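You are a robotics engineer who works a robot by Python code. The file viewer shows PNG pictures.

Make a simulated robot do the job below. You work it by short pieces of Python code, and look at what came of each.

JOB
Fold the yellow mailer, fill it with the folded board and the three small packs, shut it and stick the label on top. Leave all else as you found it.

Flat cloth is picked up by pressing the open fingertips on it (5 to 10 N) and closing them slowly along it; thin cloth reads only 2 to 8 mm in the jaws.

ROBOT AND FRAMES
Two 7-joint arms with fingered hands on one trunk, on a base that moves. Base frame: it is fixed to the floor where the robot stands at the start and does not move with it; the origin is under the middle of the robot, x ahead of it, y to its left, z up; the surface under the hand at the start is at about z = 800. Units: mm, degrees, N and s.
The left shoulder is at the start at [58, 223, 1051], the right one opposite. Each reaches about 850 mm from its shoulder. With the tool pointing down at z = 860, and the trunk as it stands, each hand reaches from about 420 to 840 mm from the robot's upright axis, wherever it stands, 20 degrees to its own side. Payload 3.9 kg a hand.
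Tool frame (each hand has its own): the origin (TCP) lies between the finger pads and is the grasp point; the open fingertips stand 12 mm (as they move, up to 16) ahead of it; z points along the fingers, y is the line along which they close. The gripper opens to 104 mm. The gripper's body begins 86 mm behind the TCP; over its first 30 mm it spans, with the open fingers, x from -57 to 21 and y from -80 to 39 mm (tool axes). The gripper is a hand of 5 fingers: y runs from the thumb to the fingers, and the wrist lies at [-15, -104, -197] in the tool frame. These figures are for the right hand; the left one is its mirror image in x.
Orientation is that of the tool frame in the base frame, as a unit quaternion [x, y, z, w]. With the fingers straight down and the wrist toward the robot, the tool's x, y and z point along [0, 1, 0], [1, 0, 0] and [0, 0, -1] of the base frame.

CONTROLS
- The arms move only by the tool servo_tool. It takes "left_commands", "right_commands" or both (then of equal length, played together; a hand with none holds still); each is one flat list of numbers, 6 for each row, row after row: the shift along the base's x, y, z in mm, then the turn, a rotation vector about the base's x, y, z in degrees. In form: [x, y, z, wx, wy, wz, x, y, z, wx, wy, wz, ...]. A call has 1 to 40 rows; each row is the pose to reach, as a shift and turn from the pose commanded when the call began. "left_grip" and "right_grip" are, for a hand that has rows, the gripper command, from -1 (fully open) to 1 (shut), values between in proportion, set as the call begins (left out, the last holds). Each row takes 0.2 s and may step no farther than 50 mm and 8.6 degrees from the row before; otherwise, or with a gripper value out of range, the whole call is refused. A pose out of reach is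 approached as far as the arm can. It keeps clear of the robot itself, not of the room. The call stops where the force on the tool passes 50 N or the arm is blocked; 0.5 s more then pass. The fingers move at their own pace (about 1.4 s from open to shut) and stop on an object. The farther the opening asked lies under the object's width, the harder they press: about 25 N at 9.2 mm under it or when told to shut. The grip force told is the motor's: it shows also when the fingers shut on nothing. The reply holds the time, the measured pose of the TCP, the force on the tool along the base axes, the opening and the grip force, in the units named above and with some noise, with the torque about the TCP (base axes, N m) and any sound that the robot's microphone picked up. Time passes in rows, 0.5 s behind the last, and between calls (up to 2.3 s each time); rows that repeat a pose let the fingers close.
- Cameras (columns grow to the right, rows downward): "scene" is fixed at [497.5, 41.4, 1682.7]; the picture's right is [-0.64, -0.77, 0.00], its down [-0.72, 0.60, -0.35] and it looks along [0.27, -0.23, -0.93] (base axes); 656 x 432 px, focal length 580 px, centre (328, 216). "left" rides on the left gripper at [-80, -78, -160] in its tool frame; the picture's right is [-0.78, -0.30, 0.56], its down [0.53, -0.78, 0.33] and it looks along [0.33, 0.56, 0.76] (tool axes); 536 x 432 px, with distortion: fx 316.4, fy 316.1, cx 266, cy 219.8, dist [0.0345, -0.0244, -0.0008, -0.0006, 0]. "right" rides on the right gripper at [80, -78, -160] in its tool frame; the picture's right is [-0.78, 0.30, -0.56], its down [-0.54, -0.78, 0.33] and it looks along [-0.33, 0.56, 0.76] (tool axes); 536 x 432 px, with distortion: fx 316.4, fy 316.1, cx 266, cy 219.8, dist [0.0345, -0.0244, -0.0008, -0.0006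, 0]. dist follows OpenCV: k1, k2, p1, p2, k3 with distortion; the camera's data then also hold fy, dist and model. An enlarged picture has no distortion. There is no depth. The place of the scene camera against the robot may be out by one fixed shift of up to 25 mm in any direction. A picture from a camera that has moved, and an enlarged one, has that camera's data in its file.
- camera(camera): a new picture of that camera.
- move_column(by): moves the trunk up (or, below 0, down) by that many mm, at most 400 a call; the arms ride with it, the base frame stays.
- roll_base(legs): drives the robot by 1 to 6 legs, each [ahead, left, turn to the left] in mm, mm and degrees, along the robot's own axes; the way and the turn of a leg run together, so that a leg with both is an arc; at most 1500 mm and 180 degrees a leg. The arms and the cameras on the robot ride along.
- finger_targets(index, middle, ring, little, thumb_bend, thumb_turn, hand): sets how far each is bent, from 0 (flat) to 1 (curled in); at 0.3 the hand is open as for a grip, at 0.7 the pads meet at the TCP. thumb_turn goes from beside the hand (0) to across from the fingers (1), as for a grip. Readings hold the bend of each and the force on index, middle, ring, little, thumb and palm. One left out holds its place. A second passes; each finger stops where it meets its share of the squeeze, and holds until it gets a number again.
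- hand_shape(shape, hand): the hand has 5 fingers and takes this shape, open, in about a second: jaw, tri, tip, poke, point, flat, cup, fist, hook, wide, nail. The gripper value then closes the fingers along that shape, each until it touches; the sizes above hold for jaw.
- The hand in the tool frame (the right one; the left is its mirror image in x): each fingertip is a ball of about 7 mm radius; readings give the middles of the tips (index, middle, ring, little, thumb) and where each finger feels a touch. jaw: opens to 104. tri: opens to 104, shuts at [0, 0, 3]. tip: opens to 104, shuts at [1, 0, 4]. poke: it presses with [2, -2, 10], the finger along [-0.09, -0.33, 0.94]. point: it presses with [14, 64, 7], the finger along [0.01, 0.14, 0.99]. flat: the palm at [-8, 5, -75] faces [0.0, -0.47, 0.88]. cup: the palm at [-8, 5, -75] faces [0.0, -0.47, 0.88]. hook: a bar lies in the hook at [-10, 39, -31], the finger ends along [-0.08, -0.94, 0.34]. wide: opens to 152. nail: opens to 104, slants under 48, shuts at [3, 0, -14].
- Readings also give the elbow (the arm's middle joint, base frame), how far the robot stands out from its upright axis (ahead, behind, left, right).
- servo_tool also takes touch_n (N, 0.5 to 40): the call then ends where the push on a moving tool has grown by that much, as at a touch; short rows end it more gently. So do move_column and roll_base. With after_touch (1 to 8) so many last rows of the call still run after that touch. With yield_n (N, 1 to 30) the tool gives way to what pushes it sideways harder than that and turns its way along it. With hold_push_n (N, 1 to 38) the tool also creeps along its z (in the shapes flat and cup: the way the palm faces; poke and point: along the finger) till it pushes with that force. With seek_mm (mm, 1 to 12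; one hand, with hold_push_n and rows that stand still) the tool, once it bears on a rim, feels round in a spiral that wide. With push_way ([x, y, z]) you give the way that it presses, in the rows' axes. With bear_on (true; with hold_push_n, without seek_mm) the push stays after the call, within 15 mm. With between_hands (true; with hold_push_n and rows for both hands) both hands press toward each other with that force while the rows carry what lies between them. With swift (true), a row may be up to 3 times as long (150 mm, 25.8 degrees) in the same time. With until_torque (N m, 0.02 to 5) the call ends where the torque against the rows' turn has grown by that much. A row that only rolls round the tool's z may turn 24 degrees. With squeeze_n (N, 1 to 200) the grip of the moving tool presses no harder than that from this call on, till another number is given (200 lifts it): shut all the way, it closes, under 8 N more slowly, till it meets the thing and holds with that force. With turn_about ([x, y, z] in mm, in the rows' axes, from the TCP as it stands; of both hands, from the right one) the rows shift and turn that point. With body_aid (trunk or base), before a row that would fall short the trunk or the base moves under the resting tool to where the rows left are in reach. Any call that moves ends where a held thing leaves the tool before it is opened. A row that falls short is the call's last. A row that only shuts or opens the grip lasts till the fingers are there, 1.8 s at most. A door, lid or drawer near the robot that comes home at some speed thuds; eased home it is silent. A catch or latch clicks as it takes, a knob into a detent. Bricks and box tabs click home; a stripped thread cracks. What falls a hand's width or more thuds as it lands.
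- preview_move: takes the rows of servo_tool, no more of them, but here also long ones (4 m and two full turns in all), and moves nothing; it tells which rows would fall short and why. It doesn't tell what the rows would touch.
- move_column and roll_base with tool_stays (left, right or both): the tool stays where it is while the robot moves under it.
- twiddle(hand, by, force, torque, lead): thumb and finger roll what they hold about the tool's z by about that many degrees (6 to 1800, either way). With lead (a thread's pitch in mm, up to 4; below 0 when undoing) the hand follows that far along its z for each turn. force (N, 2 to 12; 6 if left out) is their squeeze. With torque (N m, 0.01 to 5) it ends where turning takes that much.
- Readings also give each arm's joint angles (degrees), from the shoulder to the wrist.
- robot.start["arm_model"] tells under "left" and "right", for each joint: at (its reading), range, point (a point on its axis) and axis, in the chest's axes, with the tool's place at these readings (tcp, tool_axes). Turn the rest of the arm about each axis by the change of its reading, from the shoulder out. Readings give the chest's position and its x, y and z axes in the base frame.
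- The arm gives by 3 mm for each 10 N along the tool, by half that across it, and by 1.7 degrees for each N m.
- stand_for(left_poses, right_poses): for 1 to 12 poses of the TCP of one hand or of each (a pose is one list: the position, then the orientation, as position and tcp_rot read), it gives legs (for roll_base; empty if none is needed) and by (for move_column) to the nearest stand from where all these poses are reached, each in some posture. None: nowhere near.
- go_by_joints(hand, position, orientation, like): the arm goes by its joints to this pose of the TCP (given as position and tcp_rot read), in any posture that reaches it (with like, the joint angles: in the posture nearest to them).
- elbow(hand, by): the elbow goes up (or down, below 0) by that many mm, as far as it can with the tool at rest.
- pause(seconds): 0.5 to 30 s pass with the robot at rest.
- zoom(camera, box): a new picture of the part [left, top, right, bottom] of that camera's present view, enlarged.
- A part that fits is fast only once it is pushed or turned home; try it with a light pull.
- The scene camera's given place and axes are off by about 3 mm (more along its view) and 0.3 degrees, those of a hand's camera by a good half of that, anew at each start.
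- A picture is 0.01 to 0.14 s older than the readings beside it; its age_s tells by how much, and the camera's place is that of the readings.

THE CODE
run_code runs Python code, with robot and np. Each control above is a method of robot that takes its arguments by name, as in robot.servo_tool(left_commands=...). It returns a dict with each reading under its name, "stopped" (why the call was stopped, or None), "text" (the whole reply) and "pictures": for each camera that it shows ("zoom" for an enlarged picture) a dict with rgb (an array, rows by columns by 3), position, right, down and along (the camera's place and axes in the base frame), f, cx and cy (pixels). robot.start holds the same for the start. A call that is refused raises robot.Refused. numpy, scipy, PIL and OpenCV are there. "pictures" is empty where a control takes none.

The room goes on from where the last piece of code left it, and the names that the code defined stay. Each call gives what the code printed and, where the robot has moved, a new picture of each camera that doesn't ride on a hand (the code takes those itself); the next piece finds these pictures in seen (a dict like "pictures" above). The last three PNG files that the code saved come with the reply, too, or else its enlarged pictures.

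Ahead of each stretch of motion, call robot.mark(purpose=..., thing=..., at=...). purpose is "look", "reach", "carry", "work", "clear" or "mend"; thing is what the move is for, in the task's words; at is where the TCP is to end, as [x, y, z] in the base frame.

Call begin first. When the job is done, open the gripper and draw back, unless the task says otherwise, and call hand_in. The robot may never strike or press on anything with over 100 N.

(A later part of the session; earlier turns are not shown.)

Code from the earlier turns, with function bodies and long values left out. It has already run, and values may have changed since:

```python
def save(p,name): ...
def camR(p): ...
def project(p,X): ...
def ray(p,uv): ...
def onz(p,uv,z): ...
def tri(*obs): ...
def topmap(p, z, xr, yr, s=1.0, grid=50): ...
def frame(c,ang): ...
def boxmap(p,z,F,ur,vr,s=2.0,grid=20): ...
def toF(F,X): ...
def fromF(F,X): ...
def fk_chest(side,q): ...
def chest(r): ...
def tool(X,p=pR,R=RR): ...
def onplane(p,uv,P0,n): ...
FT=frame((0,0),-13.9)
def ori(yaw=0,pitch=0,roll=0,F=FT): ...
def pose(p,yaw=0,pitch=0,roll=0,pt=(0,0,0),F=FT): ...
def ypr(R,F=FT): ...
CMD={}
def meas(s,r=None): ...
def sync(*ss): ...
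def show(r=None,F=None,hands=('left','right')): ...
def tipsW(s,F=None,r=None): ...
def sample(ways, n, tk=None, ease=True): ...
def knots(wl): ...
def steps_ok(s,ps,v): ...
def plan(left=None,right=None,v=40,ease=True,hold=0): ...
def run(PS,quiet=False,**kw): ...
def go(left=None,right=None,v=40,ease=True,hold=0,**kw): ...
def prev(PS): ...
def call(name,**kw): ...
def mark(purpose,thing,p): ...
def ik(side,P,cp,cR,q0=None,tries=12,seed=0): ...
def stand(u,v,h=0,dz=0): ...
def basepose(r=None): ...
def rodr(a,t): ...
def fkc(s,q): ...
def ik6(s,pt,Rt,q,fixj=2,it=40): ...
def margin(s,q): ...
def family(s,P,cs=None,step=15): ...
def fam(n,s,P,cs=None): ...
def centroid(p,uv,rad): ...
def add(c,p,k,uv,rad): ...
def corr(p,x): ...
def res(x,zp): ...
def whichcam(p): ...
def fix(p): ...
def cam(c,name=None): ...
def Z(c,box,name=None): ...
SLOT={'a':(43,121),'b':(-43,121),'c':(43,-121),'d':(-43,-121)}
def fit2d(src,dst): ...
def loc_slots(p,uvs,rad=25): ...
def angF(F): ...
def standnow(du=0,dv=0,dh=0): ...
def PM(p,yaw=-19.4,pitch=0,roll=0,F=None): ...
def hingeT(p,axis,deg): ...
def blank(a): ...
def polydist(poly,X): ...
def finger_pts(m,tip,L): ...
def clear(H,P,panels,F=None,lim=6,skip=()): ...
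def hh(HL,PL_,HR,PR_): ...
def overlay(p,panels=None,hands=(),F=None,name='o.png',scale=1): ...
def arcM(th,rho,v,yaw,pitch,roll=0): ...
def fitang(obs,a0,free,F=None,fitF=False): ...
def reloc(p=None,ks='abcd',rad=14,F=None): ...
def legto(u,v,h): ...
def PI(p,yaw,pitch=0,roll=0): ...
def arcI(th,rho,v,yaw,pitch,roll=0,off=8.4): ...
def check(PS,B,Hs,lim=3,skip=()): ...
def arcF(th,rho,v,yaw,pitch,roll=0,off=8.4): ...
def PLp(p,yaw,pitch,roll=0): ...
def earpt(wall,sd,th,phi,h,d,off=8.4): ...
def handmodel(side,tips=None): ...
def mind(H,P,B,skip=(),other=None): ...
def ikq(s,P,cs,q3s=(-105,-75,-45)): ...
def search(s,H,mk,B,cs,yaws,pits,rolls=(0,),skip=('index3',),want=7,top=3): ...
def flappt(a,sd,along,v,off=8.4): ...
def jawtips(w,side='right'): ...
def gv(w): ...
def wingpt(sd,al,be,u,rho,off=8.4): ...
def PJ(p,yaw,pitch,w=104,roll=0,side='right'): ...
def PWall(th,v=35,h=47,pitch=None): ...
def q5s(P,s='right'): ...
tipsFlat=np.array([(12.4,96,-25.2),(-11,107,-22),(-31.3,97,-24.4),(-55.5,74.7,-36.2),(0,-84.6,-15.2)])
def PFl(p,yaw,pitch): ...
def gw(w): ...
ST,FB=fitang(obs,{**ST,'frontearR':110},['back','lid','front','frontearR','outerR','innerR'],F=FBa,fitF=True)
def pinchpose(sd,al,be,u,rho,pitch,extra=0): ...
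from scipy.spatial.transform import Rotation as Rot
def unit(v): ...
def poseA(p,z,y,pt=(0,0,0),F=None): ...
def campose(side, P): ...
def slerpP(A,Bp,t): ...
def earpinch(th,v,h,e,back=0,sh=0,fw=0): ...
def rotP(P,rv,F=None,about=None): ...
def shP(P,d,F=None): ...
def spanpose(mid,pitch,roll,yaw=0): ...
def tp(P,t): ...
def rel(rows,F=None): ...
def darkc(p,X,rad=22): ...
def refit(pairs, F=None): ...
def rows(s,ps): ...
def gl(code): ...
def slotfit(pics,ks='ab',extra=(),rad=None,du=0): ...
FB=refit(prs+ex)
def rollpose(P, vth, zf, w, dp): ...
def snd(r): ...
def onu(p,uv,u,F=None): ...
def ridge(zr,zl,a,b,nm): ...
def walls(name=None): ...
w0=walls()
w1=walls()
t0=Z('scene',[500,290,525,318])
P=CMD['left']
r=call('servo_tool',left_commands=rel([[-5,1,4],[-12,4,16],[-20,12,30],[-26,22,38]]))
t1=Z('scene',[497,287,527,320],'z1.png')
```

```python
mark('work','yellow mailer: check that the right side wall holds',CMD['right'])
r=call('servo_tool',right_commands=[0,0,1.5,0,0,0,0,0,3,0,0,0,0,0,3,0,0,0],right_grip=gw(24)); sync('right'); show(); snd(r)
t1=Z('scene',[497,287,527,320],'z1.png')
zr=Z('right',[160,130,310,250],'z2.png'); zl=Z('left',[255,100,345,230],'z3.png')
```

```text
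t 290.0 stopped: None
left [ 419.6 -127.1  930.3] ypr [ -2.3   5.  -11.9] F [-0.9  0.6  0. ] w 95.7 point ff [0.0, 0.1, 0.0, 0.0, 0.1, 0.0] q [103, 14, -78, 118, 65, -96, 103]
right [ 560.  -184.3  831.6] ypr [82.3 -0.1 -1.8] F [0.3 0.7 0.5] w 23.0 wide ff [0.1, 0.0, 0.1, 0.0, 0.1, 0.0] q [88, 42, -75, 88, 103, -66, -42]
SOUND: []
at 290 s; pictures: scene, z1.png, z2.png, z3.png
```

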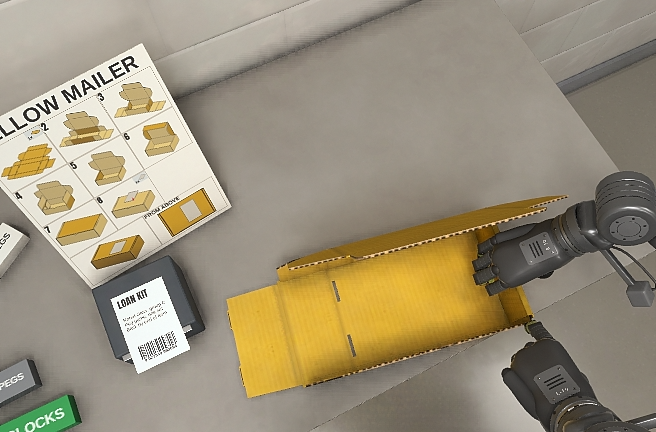

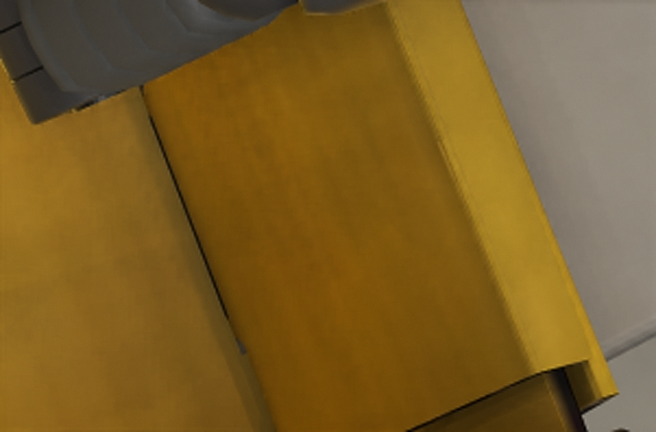

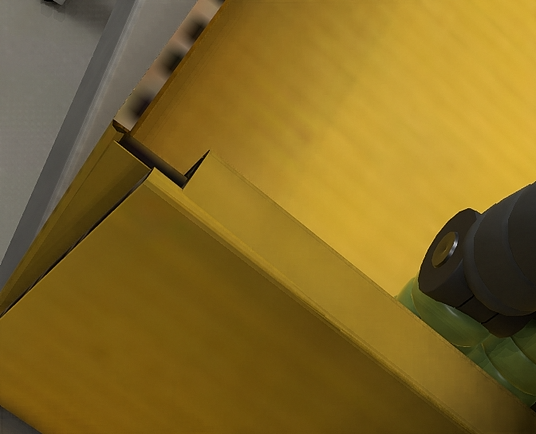

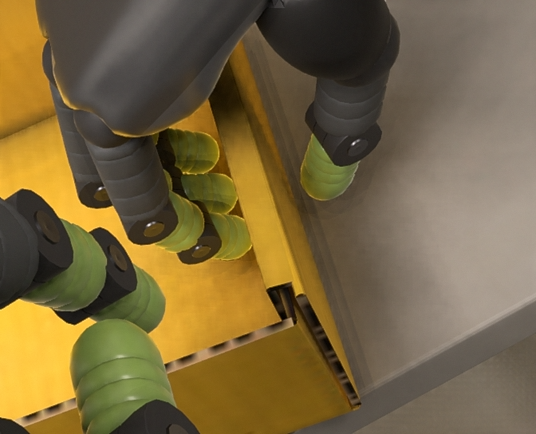

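```python
from scipy.ndimage import map_coordinates
def yel(p):
    g=np.asarray(p['rgb']).astype(float); return (g[...,0]-g[...,2])/(g[...,0]+g[...,2]+8)
def edgefit(p,segs,F=None,rng=(14,5,3),thr=0.33,pts=(),verbose=True):
    # segs: (A,B,outward) in box frame, yellow inside
    F=FB if F is None else F; Y=yel(p); h,w=Y.shape
    for R_ in rng:
        A_=[];b_=[]
        for A,Bq,n in segs:
            A,Bq,n=map(lambda x:np.array(x,float),(A,Bq,n))
            for t in np.linspace(0.08,0.92,14):
                X=A+(Bq-A)*t; s=np.arange(-R_,R_+.01,0.25)
                uv=np.array([project(p,fromF(F,X+n*k)) for k in (s[0],s[-1])]); uv=uv[0]+(uv[1]-uv[0])*((s-s[0])/(s[-1]-s[0]))[:,None]
                if uv.min()<1 or uv[:,0].max()>w-2 or uv[:,1].max()>h-2: continue
                y=map_coordinates(Y,[uv[:,1],uv[:,0]],order=1)
                if y[0]<thr or y[-1]>thr: continue
                i=np.argmax(y<thr); d=s[i-1]+0.25*(y[i-1]-thr)/(y[i-1]-y[i])
                A_.append([n[0],n[1],-n[0]*X[1]+n[1]*X[0]]); b_.append(d)
        for m_,q in pts:
            q=toF(F,q)
            for k in (0,1):
                n=np.eye(2)[k]
                for _ in range(5): A_.append([n[0],n[1],-n[0]*m_[1]+n[1]*m_[0]]); b_.append(q[k]-m_[k])
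        A_=np.array(A_);b_=np.array(b_); W=np.ones(len(b_))
        for _ in range(6):
            x=np.linalg.lstsq(A_*W[:,None],b_*W,rcond=None)[0]; e=A_@x-b_; W=1/np.sqrt(1+(e/0.7)**2)
        F=(fromF(F,np.array([x[0],x[1],0.])),F[1]@Rot.from_rotvec([0,0,x[2]]).as_matrix())
    if verbose: print('edgefit n',len(b_),'med',np.median(abs(e)).round(2),'T',toF(FT,F[0]).round(1),round(angF(F)+13.9,1))
    return F
WING=[((76,287,802),(78,212,802),(1,0,0)),((-76,287,802),(-78,212,802),(-1,0,0)),((-24,287,802),(24,287,802),(0,1,0)),((62,287,802),(75,287,802),(0,1,0))]
def slotpts(p,ks='ab',rad=45,F=None):
    F=FB if F is None else F; o=[]
    for k in ks:
        uv=darkc(p,fromF(F,np.array([*SLOT[k],802.])),rad)
        if uv is not None: o.append((SLOT[k],onz(p,uv,802)))
    return o
za=Z('scene',[205,245,445,415])
sp=slotpts(za,rad=55); FB=refit([(m_,toF(FB,q)[:2]) for m_,q in sp]+[((0,-123),(2,-123))])
FB=edgefit(za,WING,pts=sp)
ST.update(back=86.5,front=86,lid=26,outerR=90,innerR=180,frontearR=90,backearR=90); B=blank(ST)
ps=cam('scene'); overlay(ps,B,[],name='o.png',scale=2)
PR=meas('right'); print(toF(FB,PR[0]).round(1))
```

```text
refit d [8.6 0.6] -3.08 res 0.7 T [597.9 -64.4   0. ] -10.3
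edgefit n 76 med 0.08 T [597.6 -63.9   0. ] -10.5
[ -15.1 -125.2  831.6]
at 290 s; pictures: o.png
```

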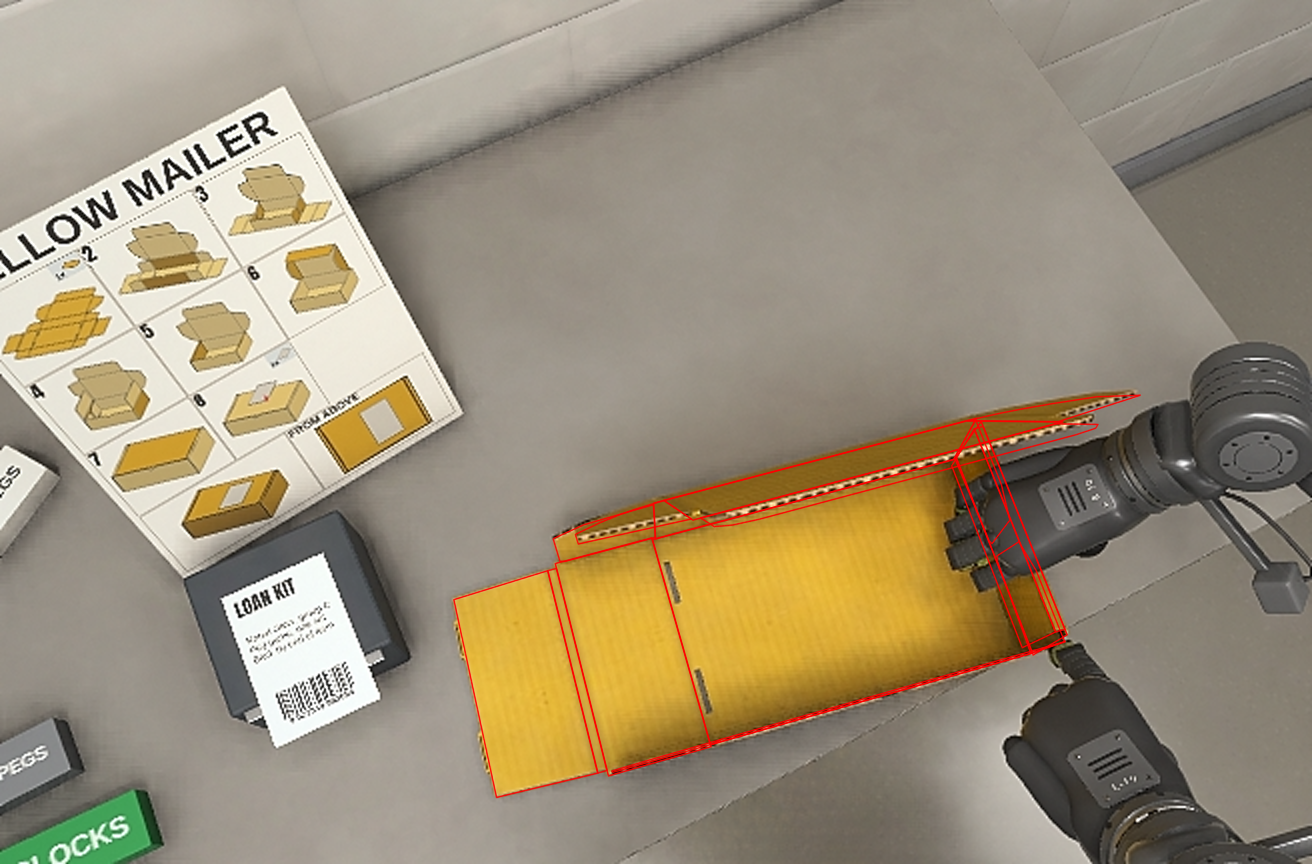

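```python
def frameT(u,v,yaw): return (fromF(FT,np.array([u,v,0.])),FT[1]@Rot.from_rotvec([0,0,np.radians(yaw)]).as_matrix())
F2=frameT(590,-64,14)
def carry(P,F0,F1):
    R=F1[1]@F0[1].T; return (F1[0]+R@(P[0]-F0[0]),R@P[1])
tipsPointR=np.array([[14.2,63.2,0],[-8.7,-7.3,-57.1],[-24.6,-9.5,-62.8],[-37,-9.7,-67.1],[17.1,30.5,-27.6]]); tipsPointL=tipsPointR*[-1,1,1]
HRi=handmodel('right',tipsPointR); HLi=handmodel('left',tipsPointL)
tipsFlatL=np.array(tipsFlat)*[-1,1,1]
cs=standnow()
T_={'R pinch':('right',carry(CMD['right'],FB,F2)),
 'R hold':('right',pose([12,5,810],90,5,0,pt=tipsPointR[0],F=F2)),
 'R hold70':('right',pose([25,5,810],70,5,0,pt=tipsPointR[0],F=F2)),
 'R top':('right',pose([-60,122,893],-5,5,12,pt=tipsPointR[0],F=F2)),
 'L fe0':('left',pose([-92,184,858],-20,10,0,pt=tipsPointL[0],F=F2)),
 'L fe163':('left',pose([-56,67,858],-20,10,0,pt=tipsPointL[0],F=F2)),
 'L be0':('left',pose([96,190,858],-10,-10,-25,pt=tipsPointL[0],F=F2)),
 'L be163':('left',pose([52,60,858],-20,5,-10,pt=tipsPointL[0],F=F2)),
 'L wing0':('left',pose([-55,270,790],-60,-28,0,pt=tipsFlatL[1],F=F2)),
 'L wing90':('left',pose([-30,135,941],-80,-28,0,pt=tipsFlatL[1],F=F2)),
 'L roll':('left',pose([-10,103,865],-90,-19,0,F=F2)),
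 'L pinch':('left',pose([-10,124,830],-90,0,0,F=F2))}
for n,(s,P) in T_.items():
    try: fam(n,s,P,cs)
    except Exception as e: print(n,e)
```

```text
R pinch right q3 ok: [-120, -105, -90, -75, -60, -45, -30, -15] best (35, [98, 28, -90, 58, 125, -80, -82], [371, -418, 1039])
R hold right q3 ok: [-120, -105, -90, -75, -60, -45, -30, -15, 0] best (36, [97, 13, -90, 44, 120, -79, -76], [397, -335, 1034])
R hold70 right q3 ok: [-135, -120, -105, -90, -75, -60, -45, -30, -15, 0] best (45, [97, 22, -90, 63, 112, -65, -49], [383, -386, 1034])
R top right q3 ok: [-135, -120, -105, -90, -75, -60] best (29, [124, 15, -105, 115, 73, -64, 104], [369, -344, 1176])
L fe0 left q3 ok: [-135, -120, -105, -90, -75, -60, -45] best (5, [147, 47, -135, 139, 76, -58, 85], [244, 395, 1211])
L fe163 left q3 ok: [-135, -120, -105, -90, -75, -60] best (23, [132, 27, -120, 121, 80, -61, 89], [331, 301, 1202])
L be0 left q3 ok: [-135, -120, -105, -90, -75, -60, -45, -30, -15, 0] best (29, [103, 65, -105, 115, 46, -37, 84], [231, 454, 1054])
L be163 left q3 ok: [-135, -120, -105, -90, -75, -60, -45, -30, -15, 0] best (39, [113, 37, -105, 105, 72, -59, 73], [341, 349, 1107])
L wing0 left q3 ok: [-135, -120, -105, -90, -75, -60, -45, -30, -15] best (18, [-5, 92, -30, 117, -146, -18, -152], [92, 494, 1048])
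L wing90 left q3 ok: [-135, -120, -105, -90, -75, -60, -45, -30, -15, 0] best (31, [78, 75, -75, 113, 131, -35, -56], [173, 477, 1016])
L roll left q3 ok: [-120, -105, -90, -75, -60, -45, -30, -15, 0] best (50, [75, 45, -60, 94, 106, -56, -40], [301, 384, 956])
L pinch left q3 ok: [-135, -120, -105, -90, -75, -60, -45, -30, -15] best (52, [97, 43, -90, 92, 107, -56, -33], [327, 375, 1037])
at 290 s; pictures: none, as the robot has not moved
```

```python
FBold=FB; FB=F2
STh={**ST,'lid':6}
PRh=pose([12,5,810],90,5,0,pt=tipsPointR[0],F=FB)
for yaw,pit,rol,u in ((90,5,0,12),(90,5,6,5),(90,5,-6,12),(75,5,0,25),(75,5,8,18),(60,5,8,30)):
    P=pose([u,5,810],yaw,pit,rol,pt=tipsPointR[0],F=FB); print(yaw,pit,rol,u,tp(P,[0,0,-130]).round(),clear(HRi,P,blank(STh),F=FB,lim=10))
print([earpt('front','L',86,ph,58,60).round() for ph in (0,45,90,135,163)])
print([earpt('back','L',86.5,ph,56,66).round() for ph in (0,45,90,135,163)])
def sweep(wall,th,h,d,oris,phis=(0,20,45,70,90,115,140,163)):
    out=[]
    for i,ph in enumerate(phis):
        t=ph/163; o=[np.interp(t,np.linspace(0,1,len(oris)),[x[k] for x in oris]) for k in range(3)]
        out.append(pose(earpt(wall,'L',th,ph,h,d),*o,pt=tipsPointL[0],F=FB))
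    return phis,out
def evalsweep(wall,th,h,d,oris,other={}):
    phis,Ps=sweep(wall,th,h,d,oris); worst={}
    for ph,P in zip(phis,Ps):
        c=clear(HLi,P,blank({**STh,**other,wall+'earL':ph}),F=FB,lim=7)
        for k,v in c.items():
            if k!='index3-'+wall+'earL' and v<worst.get(k,(99,))[0]: worst[k]=(v,ph)
    print(wall,oris,worst,hh(HLi,Ps[-1],HRi,PRh)); return Ps
for o in ([(-45,10,0),(-45,10,0)],[(-60,10,0),(-30,10,0)],[(-30,15,0),(-30,15,0)],[(-80,10,0),(-80,10,0)]): evalsweep('front',86,58,60,o)
for o in ([(-10,-10,-25),(-20,10,-5)],[(-45,0,-20),(-45,10,0)],[(-70,-15,0),(-45,10,0)],[(-30,0,-25),(-30,10,0)]): evalsweep('back',86.5,56,66,o,{'frontearL':90})
FB=FBold
```

```text
90 5 0 12 [ 26. -47. 945.] {'index3-base': 0, 'index3-table': 3, 'little1-back': 3, 'little1-lid': 1, 'little2-back': 5, 'little3-back': 10, 'palm-lid': -1, 'wrist-dustR': -1, 'wrist-lid': 4, 'wristjoint-dustR': -17, 'wristjoint-lid': -8, 'wristjoint-tuck': -2}
90 5 6 5 [ 33. -47. 943.] {'index3-base': 0, 'index3-table': 3, 'little1-back': 2, 'little1-lid': 0, 'little2-back': 8, 'palm-back': 4, 'palm-lid': -4, 'wrist-dustR': -14, 'wrist-lid': -6, 'wrist-tuck': 7, 'wristjoint-dustR': -30, 'wristjoint-lid': -18, 'wristjoint-tuck': -9}
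90 5 -6 12 [ 13. -47. 946.] {'index3-base': 0, 'index3-table': 3, 'little1-back': 10, 'little1-lid': 9, 'little2-back': 10, 'palm-lid': 9, 'wristjoint-dustR': 4, 'wristjoint-lid': 10}
75 5 0 25 [ 25. -49. 945.] {'index3-base': 0, 'index3-table': 3, 'little1-back': 4, 'little1-lid': 1, 'little2-back': 7, 'palm-lid': 1, 'wristjoint-dustR': 10}
75 5 8 18 [ 36. -53. 942.] {'index3-base': 0, 'index3-table': 3, 'little1-back': 0, 'little1-lid': -1, 'little2-back': 9, 'palm-back': 3, 'palm-dustR': 9, 'palm-lid': -2, 'wrist-dustR': 7, 'wristjoint-dustR': -9, 'wristjoint-lid': 4}
60 5 8 30 [ 32. -56. 942.] {'index3-base': 0, 'index3-table': 3, 'little1-back': 6, 'little1-lid': 5, 'palm-back': 8, 'palm-lid': 5}
[array([-93., 184., 859.]), array([-49., 173., 862.]), array([-25., 133., 863.]), array([-37.,  88., 863.]), array([-60.,  70., 861.])]
[array([ 93., 190., 857.]), array([ 44., 177., 860.]), array([ 19., 133., 861.]), array([ 32.,  84., 861.]), array([ 57.,  64., 859.])]
front [(-45, 10, 0), (-45, 10, 0)] {'index2-frontearL': (-3, 0)} (81, 'index2', 'index1')
front [(-60, 10, 0), (-30, 10, 0)] {'index2-frontearL': (-2, 0), 'middle1-front': (4, 163), 'middle1-frontearL': (6, 163), 'middle2-front': (4, 163), 'middle2-frontearL': (6, 163)} (82, 'index2', 'index1')
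front [(-30, 15, 0), (-30, 15, 0)] {'index2-frontearL': (-4, 0)} (80, 'index2', 'index1')
front [(-80, 10, 0), (-80, 10, 0)] {'index2-frontearL': (-2, 0)} (81, 'index2', 'index1')
back [(-10, -10, -25), (-20, 10, -5)] {'index2-backearL': (-1, 163)} (58, 'index3', 'index2')
back [(-45, 0, -20), (-45, 10, 0)] {'index2-backearL': (0, 115), 'little1-dustL': (-3, 163), 'palm-dustL': (-2, 163), 'palm-lid': (3, 163), 'ring1-dustL': (4, 163), 'ring1-lid': (4, 163)} (58, 'index3', 'index2')
back [(-70, -15, 0), (-45, 10, 0)] {'index2-backearL': (1, 140), 'little1-dustL': (-3, 163), 'palm-dustL': (-2, 163), 'palm-lid': (3, 163), 'ring1-dustL': (4, 163), 'ring1-lid': (4, 163)} (58, 'index3', 'index2')
back [(-30, 0, -25), (-30, 10, 0)] {'index2-backearL': (0, 140)} (58, 'index3', 'index2')
at 290 s; pictures: none, as the robot has not moved
```

```python
Pg_=shP(CMD['right'],[0,1.2,0])
def rotpath(P,F0,F1,ts):
    o=[]
    for t in ts:
        Ft=slerpP(F0,F1,t); o.append(carry(P,F0,Ft))
    return o
Rs=rotpath(shP(Pg_,[0,0,0.8]),FB,F2,(0.33,0.66,1))
Lh=pose([-98,186,905],-65,5,0,pt=tipsPointL[0],F=F2)
L0=CMD['left']; Ls=[shP(slerpP(L0,Lh,0.33),[-8,0,6]),shP(slerpP(L0,Lh,0.66),[-8,0,8]),Lh]
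PS=plan(left=Ls,right=Rs,v=30)
rr=prev(PS)
if 'every row' in rr['text']:
    mark('carry','yellow mailer: turn it so the left wing overhangs the table edge',Rs[-1])
    r=go(right=[Pg_],hold=1,right_grip=1,squeeze_n=20,quiet=True)
    r=run(PS); snd(r)
    FB=F2; za=Z('scene',[230,255,470,432],'z1.png'); ps=cam('scene'); overlay(ps,B,[],name='o.png',scale=2)
```

```text
13 rows: every row is in reach
left fingertips at the last pose, as now bent (base frame): [[460.0, -17.0, 906.0], [454.0, 50.0, 968.0], [468.0, 59.0, 974.0], [479.0, 64.0, 978.0], [445.0, 7.0, 935.0]]
right fingertips at the last pose, as now bent (base frame): [[536.0, -309.0, 829.0], [553.0, -308.0, 829.0], [569.0, -307.0, 833.0], [584.0, -305.0, 846.0], [544.0, -344.0, 830.0]]
t 294.8 stopped: None
left [423.7 150.3 911.9] ypr [-50.8   5.1  -0.2] F [0.  0.4 1.4] w 95.7 point ff [0.0, 0.1, 0.1, 0.1, 0.0, 0.0] q [92, 69, -68, 127, 94, -72, 8]
right [ 604.5 -188.2  832.9] ypr [106.8  -0.6  -1.8] F [ 0.6 -0.5  0.7] w 3.5 wide ff [13.5, 4.6, 0.6, 0.3, 19.4, 0.0] q [89, 27, -72, 58, 112, -86, -78]
  > right_touch: [[8.1, 5.1, 5.2], [-9.7, 2.9, 3.3], [-26.9, 1.7, -1.7], -, [-0.5, -4.9, 2.9]]
SOUND: []
at 295 s; pictures: scene, z1.png, o.png
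```

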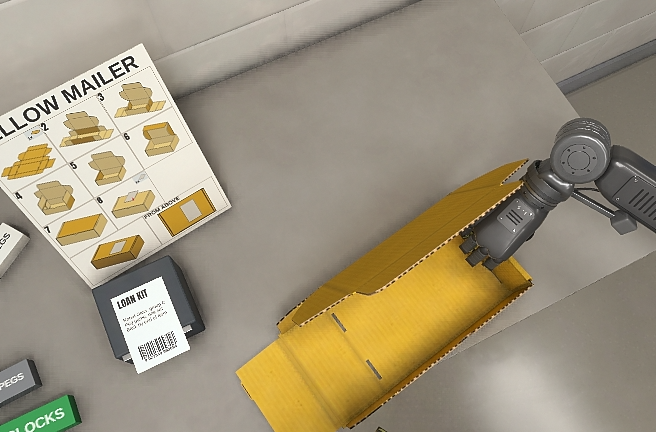

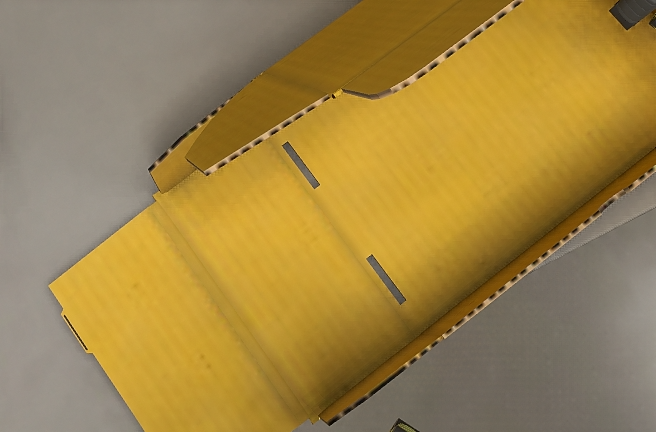

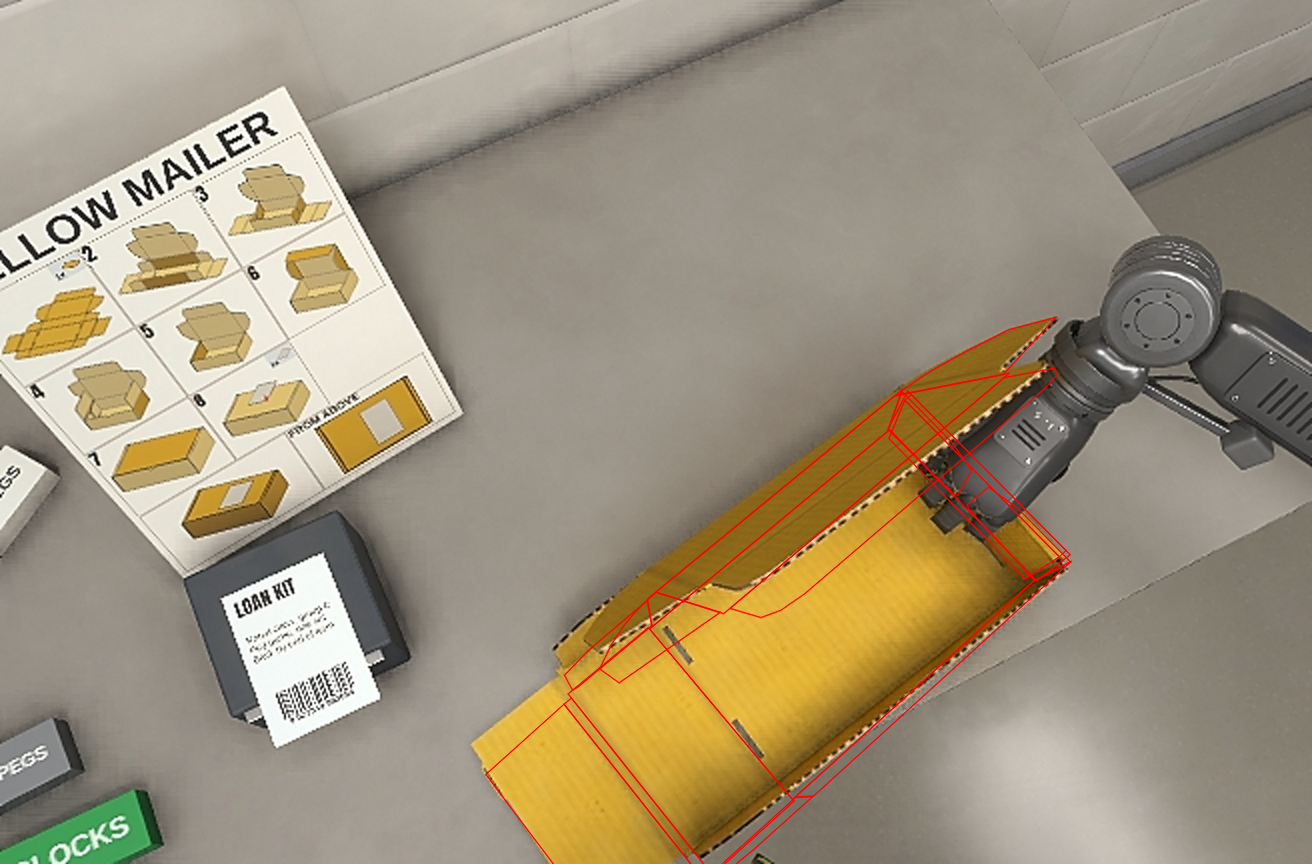

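```python
FB=refit([((43,121),(58,119)),((0,-123),(0,-123))])
sp=slotpts(za,rad=45); FB=edgefit(za,WING,pts=sp)
print('wing corners T',[toF(FT,fromF(FB,np.array(x))).round() for x in ([-76,287,802.],[76,287,802.],[-81,127,802.],[-60,123,802.])])
a=fitang([(za,('backearL',3),(150,171)),(za,('dustL',2),(206,172)),(za,('frontearL',3),(329,423))],ST,['back','lid','front'],FB); ST.update(a); B=blank(ST)
t1=Z('scene',[470,240,540,300],'z1.png')
```

```text
refit d [7.6 0.3] -3.48 res 0.5 T [597.3 -61.9   0. ] 10.5
edgefit n 62 med 0.06 T [596.4 -62.    0. ] 10.6
wing corners T [array([469., 206., 802.]), array([618., 234., 802.]), array([493.,  48., 802.]), array([515.,  48., 802.])]
{'back': 87.3, 'lid': 23.2, 'front': 84.5} err [0.4 0.7 0.7]
at 295 s; pictures: z1.png
```

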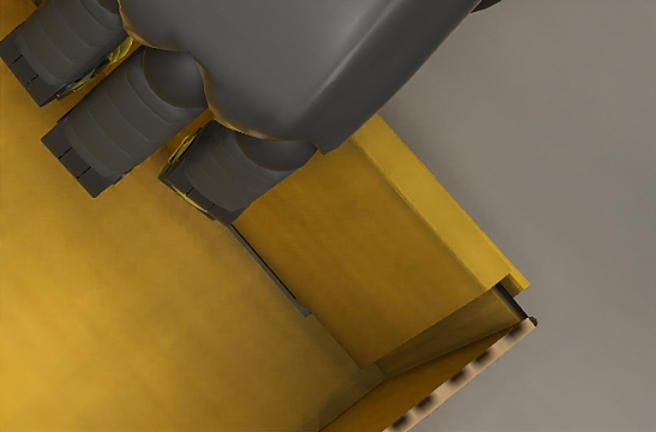

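```python
F3=frameT(590,-62,13.8)
Q=shP(carry(CMD['right'],FB,F3),[0,0,-1])
r=go(right=[Q],v=6,quiet=True)
FB=F3
mark('clear','yellow mailer: right side wall',shP(Q,[-10,0,70]))
r=call('servo_tool',right_commands=[0,0,0,0,0,0]*2,right_grip=gw(30)); show(hands=('right',)); snd(r)
za=Z('scene',[230,255,470,432],'z2.png'); sp=slotpts(za,rad=45); FB=edgefit(za,WING,pts=sp)
t1=Z('scene',[465,230,535,290],'z1.png')
print('wing corners T',[toF(FT,fromF(FB,np.array(x))).round() for x in ([-76,287,802.],[76,287,802.],[-81,127,802.],[-60,123,802.])])
```

```text
t 297.1 stopped: None
right [ 604.9 -186.9  830.9] ypr [110.   -0.1  -2. ] F [-0.3  0.   0.1] w 28.9 wide ff [0.0, 0.1, 0.0, 0.0, 0.0, 0.1] q [90, 26, -72, 56, 112, -88, -81]
  > left_mean force: [-0.15, 0.01, 0.01]
  > right_mean force: [0.18, 0.07, 0.29]
SOUND: []
edgefit n 58 med 0.09 T [591.4 -62.2   0. ] 12.8
wing corners T [array([454., 201., 802.]), array([602., 234., 802.]), array([484.,  44., 802.]), array([506.,  44., 802.])]
at 297 s; pictures: scene, z2.png, z1.png
```

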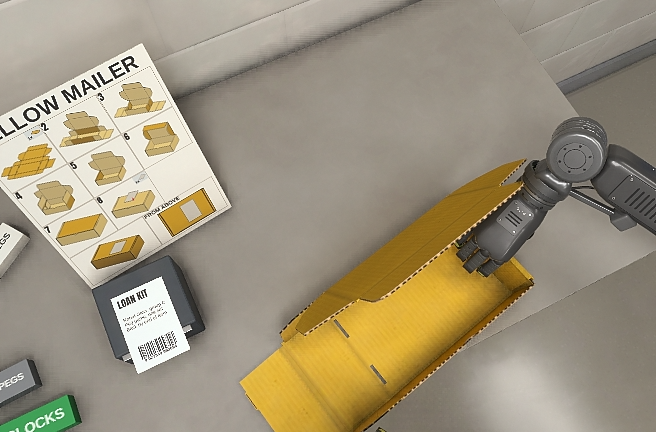

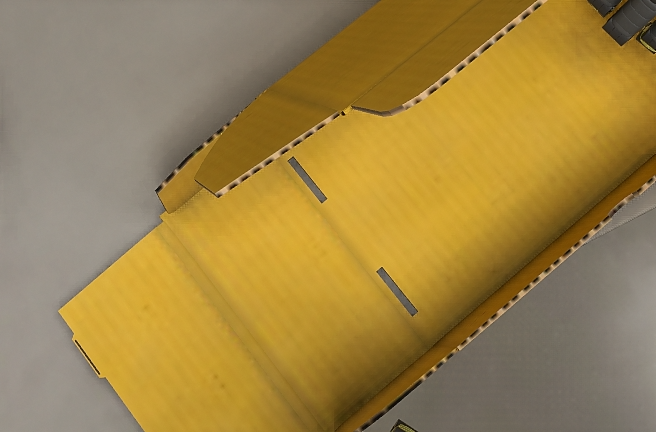

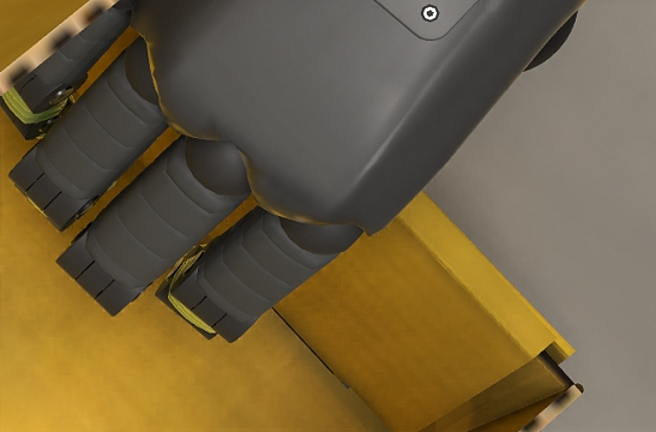

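```python
B=blank(ST); tr=np.array(r['right_fingertips']); HRw=handmodel('right',tr)
Ru=shP(CMD['right'],[-12,0,58]); Ru2=rotP(shP(CMD['right'],[-22,14,72]),[0,-6,0])
Rh=pose([10,8,814],88,5,-16,pt=tipsPointR[0],F=FB)
Rm=shP(slerpP(Ru2,Rh,0.6),[-6,14,22])
PS1=plan(right=[Ru,Ru2],v=28); print(check(PS1,B,{'left':HLi,'right':HRw},lim=-4))
print(clear(HRi,Ru2,B,lim=8),clear(HRi,Rm,B,lim=8),clear(HRi,Rh,B,lim=8))
r=run(PS1,quiet=True)
mark('reach','yellow mailer: floor, to hold it down',Rh)
r=call('hand_shape',shape='point',hand='right')
r=go(right=[Rm,Rh],v=25)
```

```text
0
{} {'wristjoint-tuck': 7} {'index3-base': 4, 'index3-table': 7, 'wristjoint-dustR': 1, 'wristjoint-lid': 1, 'wristjoint-tuck': 1}
t 301.7 stopped: None
right [ 624.3 -108.7  824.3] ypr [100.7   4.9 -15.8] F [-0.3  0.1 -0.7] w 0.0 point ff [0.0, 0.0, 0.0, 0.1, 0.1, 0.1] q [90, 25, -77, 72, 99, -66, -65]
at 302 s; pictures: scene
```

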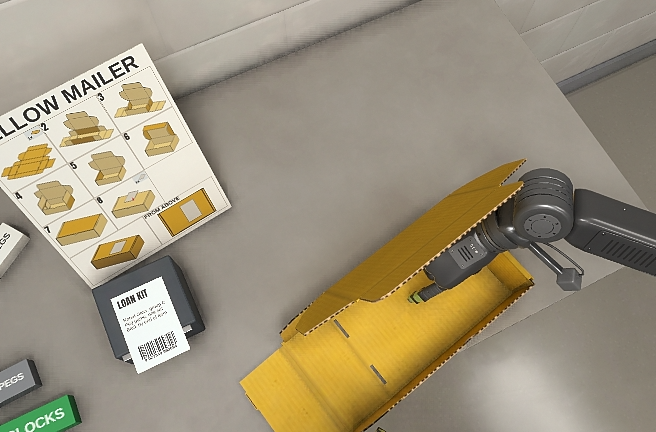

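```python
P=CMD['right']; ta=P[1]@tipsPointR[0]
mark('work','yellow mailer: hold the floor down and the lid back',P)
rw=[[0,0,0,0,s,0] for s in (0,0,0,0.6,2.5,5.5,8.5,11.3,13.2,14)]
r=call('servo_tool',right_commands=rel(rw),turn_about=[float(x) for x in ta],hold_push_n=11,push_way=[0,0,-1],bear_on=True); sync('right'); show(hands=('right',))
PR=meas('right'); print(tp(PR,tipsPointR[0]).round(1))
za=Z('scene',[230,255,470,432],'z2.png'); sp=slotpts(za,rad=45); FB=edgefit(za,WING,pts=sp)
pl=cam('left','L1.png')
```

```text
t 304.0 stopped: None
right [ 627.6 -109.4  813.2] ypr [101.9   3.9  -2.1] F [ 3.7 -1.8  9. ] w 95.6 point ff [9.4, 0.1, 0.0, 0.0, 0.0, 0.0] q [91, 15, -76, 50, 106, -80, -71]
  > right_touch: [[18.4, 66.9, 5.5], -, -, -, -]
[ 11.7   9.2 808.4]
edgefit n 57 med 0.1 T [591.2 -61.9   0. ] 12.8
at 304 s; pictures: scene, z2.png, L1.png
```

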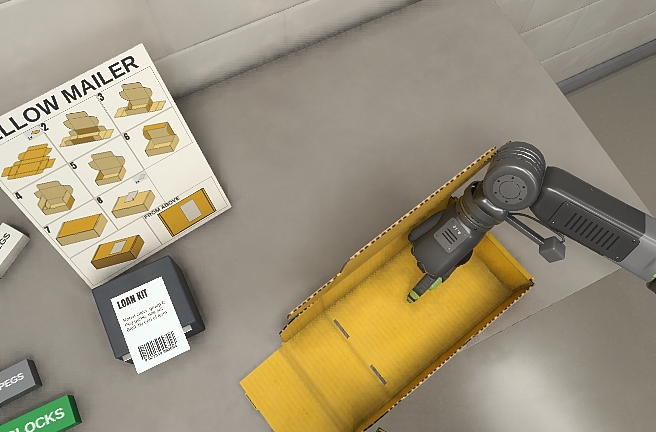

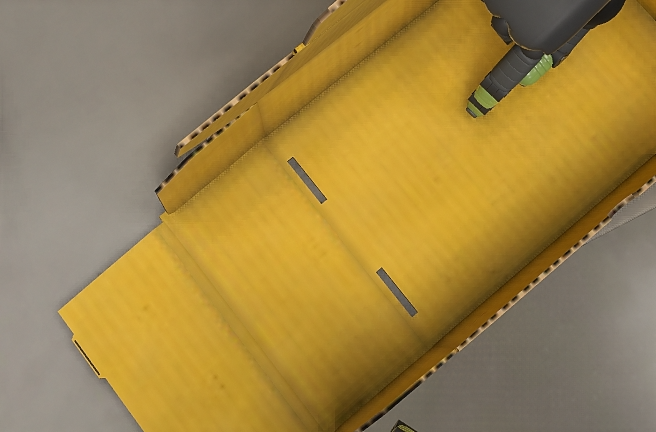

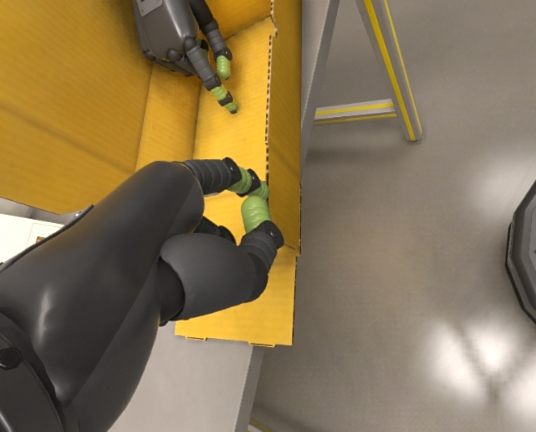

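```python
a=fitang([(za,('backearL',3),(156,192)),(za,('dustL',2),(177,150)),(za,('dustL',1),(300,48))],ST,['back','lid'],FB); ST.update(a); B=blank(ST)
overlay(pl,B,[],name='o.png',scale=2)
STh=dict(ST); PRh=CMD['right']
Pf=evalsweep('front',85.5,56,60,[(-65,5,0),(-60,8,0)])
Pb=evalsweep('back',ST['back'],55,66,[(-35,0,-22),(-30,8,-5)],{'frontearL':90})
print(toF(FB,CMD['left'][0]+CMD['left'][1]@tipsPointL[0]).round())
```

```text
{'back': 86.8, 'lid': 10.9} err [0.5 1.4 3.6]
front [(-65, 5, 0), (-60, 8, 0)] {'index2-frontearL': (-4, 0)} (79, 'index2', 'index1')
back [(-35, 0, -22), (-30, 8, -5)] {'index2-backearL': (-1, 163)} (57, 'index3', 'index2')
[-104.  182.  905.]
at 304 s; pictures: o.png
```

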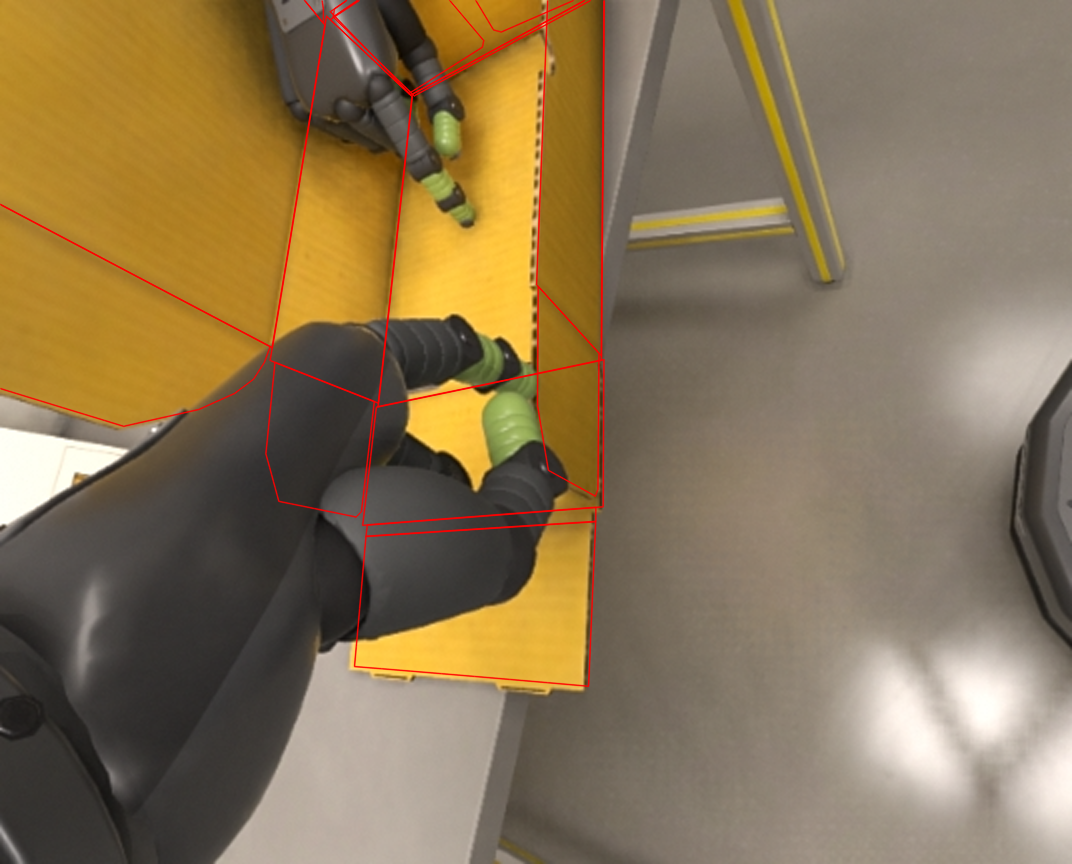

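```python
phis,Pf=sweep('front',85.5,56,60,[(-65,5,0),(-55,8,0)],phis=(-6,12,35,60,85,110,135,160))
Pend=shP(Pf[-1],[3,2,16]); Pend2=shP(Pf[-1],[14,14,34])
PS=plan(left=[shP(Pf[0],[-3,0,16])]+Pf,v=20)
PS2=plan(left=[Pend,Pend2],v=20)
rr=prev(PS)
if 'every row' in rr['text']:
    mark('work','yellow mailer: fold the front-left ear in',Pf[-1])
    r=run(PS); z1=Z('scene',[290,300,450,432],'z1.png'); pl=cam('left','L1.png')
```

```text
15 rows: every row is in reach
left fingertips at the last pose, as now bent (base frame): [[504.0, -129.0, 860.0], [490.0, -66.0, 926.0], [502.0, -56.0, 932.0], [512.0, -49.0, 936.0], [487.0, -109.0, 891.0]]
t 308.3 stopped: None
left [484.8  47.5 870.3] ypr [-42.4   8.   -0.2] F [-0.1 -0.  -0.1] w 0.0 point ff [0.6, 0.0, 0.0, 0.0, 0.0, 0.0] q [92, 45, -76, 116, 76, -75, 28]
  > left_touch: [[-19.9, 61.4, 0.4], -, -, -, -]
  > right_touch: [[18.3, 68.6, 4.6], -, -, -, -]
at 308 s; pictures: scene, z1.png, L1.png
```

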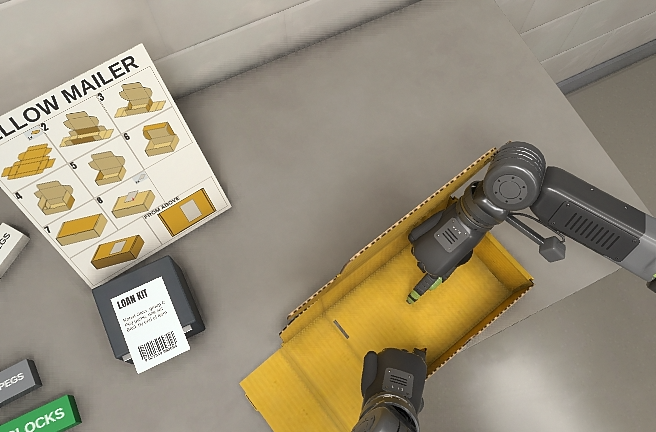

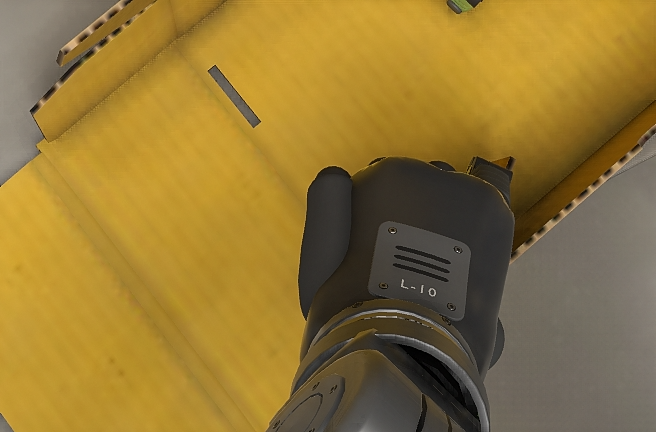

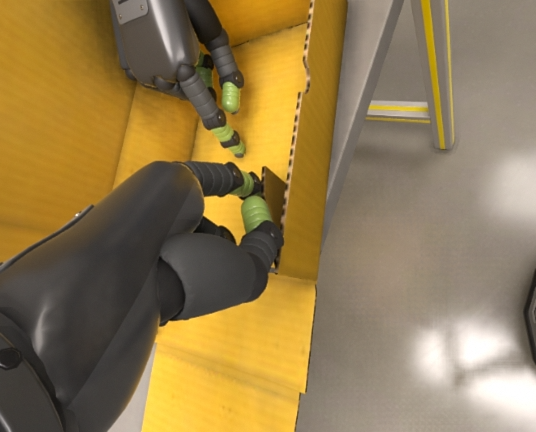

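```python
a=fitang([(z1,('frontearL',3),(514,158))],{**ST,'front':85.5,'frontearL':160},['frontearL'],FB)
phis,Pb=sweep('back',ST['back'],55,66,[(-35,0,-22),(-30,8,-5)],phis=(-7,12,35,60,85,110,135,163))
Pfx=sweep('front',85.5,56,60,[(-55,8,0),(-55,8,0)],phis=(160+max(0,min(5,165-a['frontearL'])),))[1][0]
way=[shP(Pfx,[2,2,18]),shP(slerpP(Pfx,Pb[0],0.2),[0,0,36]),pose([45,200,890],-38,2,-18,pt=tipsPointL[0],F=FB),pose([92,214,878],-35,0,-22,pt=tipsPointL[0],F=FB),shP(Pb[0],[0,4,4])]
if a['frontearL']<162: way=[Pfx]+way
PS=plan(left=way,v=30)
Bq=blank({**ST,'frontearL':85})
for Q in PS['left']: 
    c=clear(HLi,Q,Bq,lim=6)
    if c: print(tp(Q,tipsPointL[0]).round(),c)
rr=prev(PS)
if 'every row' in rr['text']:
    mark('reach','yellow mailer: back-left ear',Pb[0])
    r=run(PS); z1=Z('scene',[250,280,450,432],'z1.png'); pl=cam('left','L1.png')
```

```text
{'frontearL': 160.0} err [0.4]
13 rows: every row is in reach
left fingertips at the last pose, as now bent (base frame): [[663.0, -11.0, 858.0], [633.0, 64.0, 903.0], [641.0, 80.0, 903.0], [648.0, 90.0, 902.0], [643.0, 13.0, 885.0]]
t 311.5 stopped: None
left [594.8 184.1 852. ] ypr [-22.3   0.2 -22. ] F [ 0.4 -0.4  0.1] w 0.0 point ff [0.0, 0.0, 0.0, 0.0, 0.0, 0.0] q [80, 57, -66, 89, 95, -58, 10]
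  > right_touch: [[18.2, 67.9, 4.6], -, -, -, -]
at 311 s; pictures: scene, z1.png, L1.png
```

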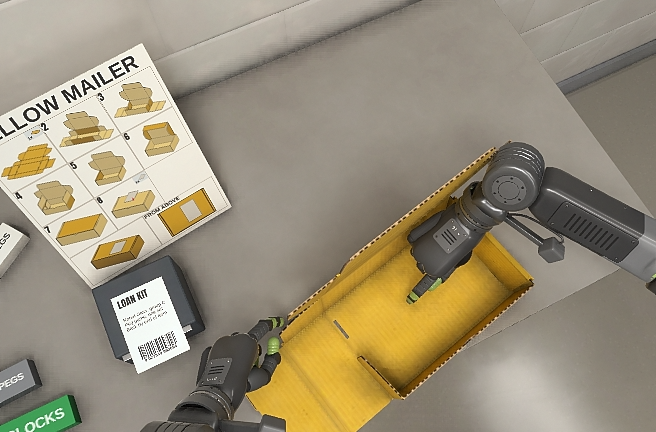

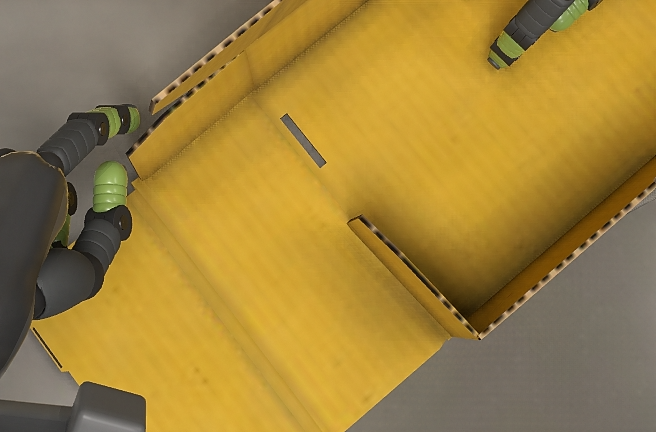

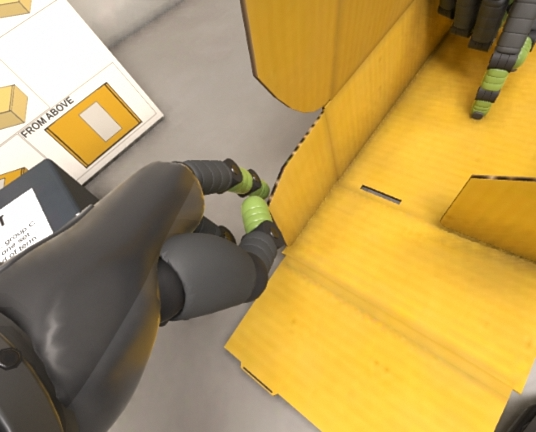

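```python
a=fitang([(z1,('frontearL',3),(359,217))],{**ST,'front':85.5,'frontearL':90},['frontearL'],FB); ST['frontearL']=a['frontearL']; ST['front']=85.5
phis,Pb=sweep('back',ST['back'],55,65,[(-35,0,-22),(-30,8,-5)],phis=(-2,12,35,60,85,110,135,155,165))
PS=plan(left=Pb,v=20)
mark('work','yellow mailer: fold the back-left ear in',Pb[-1])
r=run(PS); z1=Z('scene',[250,260,450,432],'z1.png'); pl=cam('left','L1.png')
```

```text
{'frontearL': 84.2} err [1.4]
t 314.7 stopped: None
left [581.4  46.3 866. ] ypr [-17.4   8.2  -5.2] F [ 0.1 -0.1  0.7] w 0.0 point ff [0.5, 0.1, 0.0, 0.0, 0.0, 0.1] q [93, 37, -77, 97, 70, -76, 45]
  > left_touch: [[-10.8, 70.2, -3.4], -, -, -, -]
  > right_touch: [[18.2, 67.3, 4.7], -, -, -, -]
at 315 s; pictures: scene, z1.png, L1.png
```

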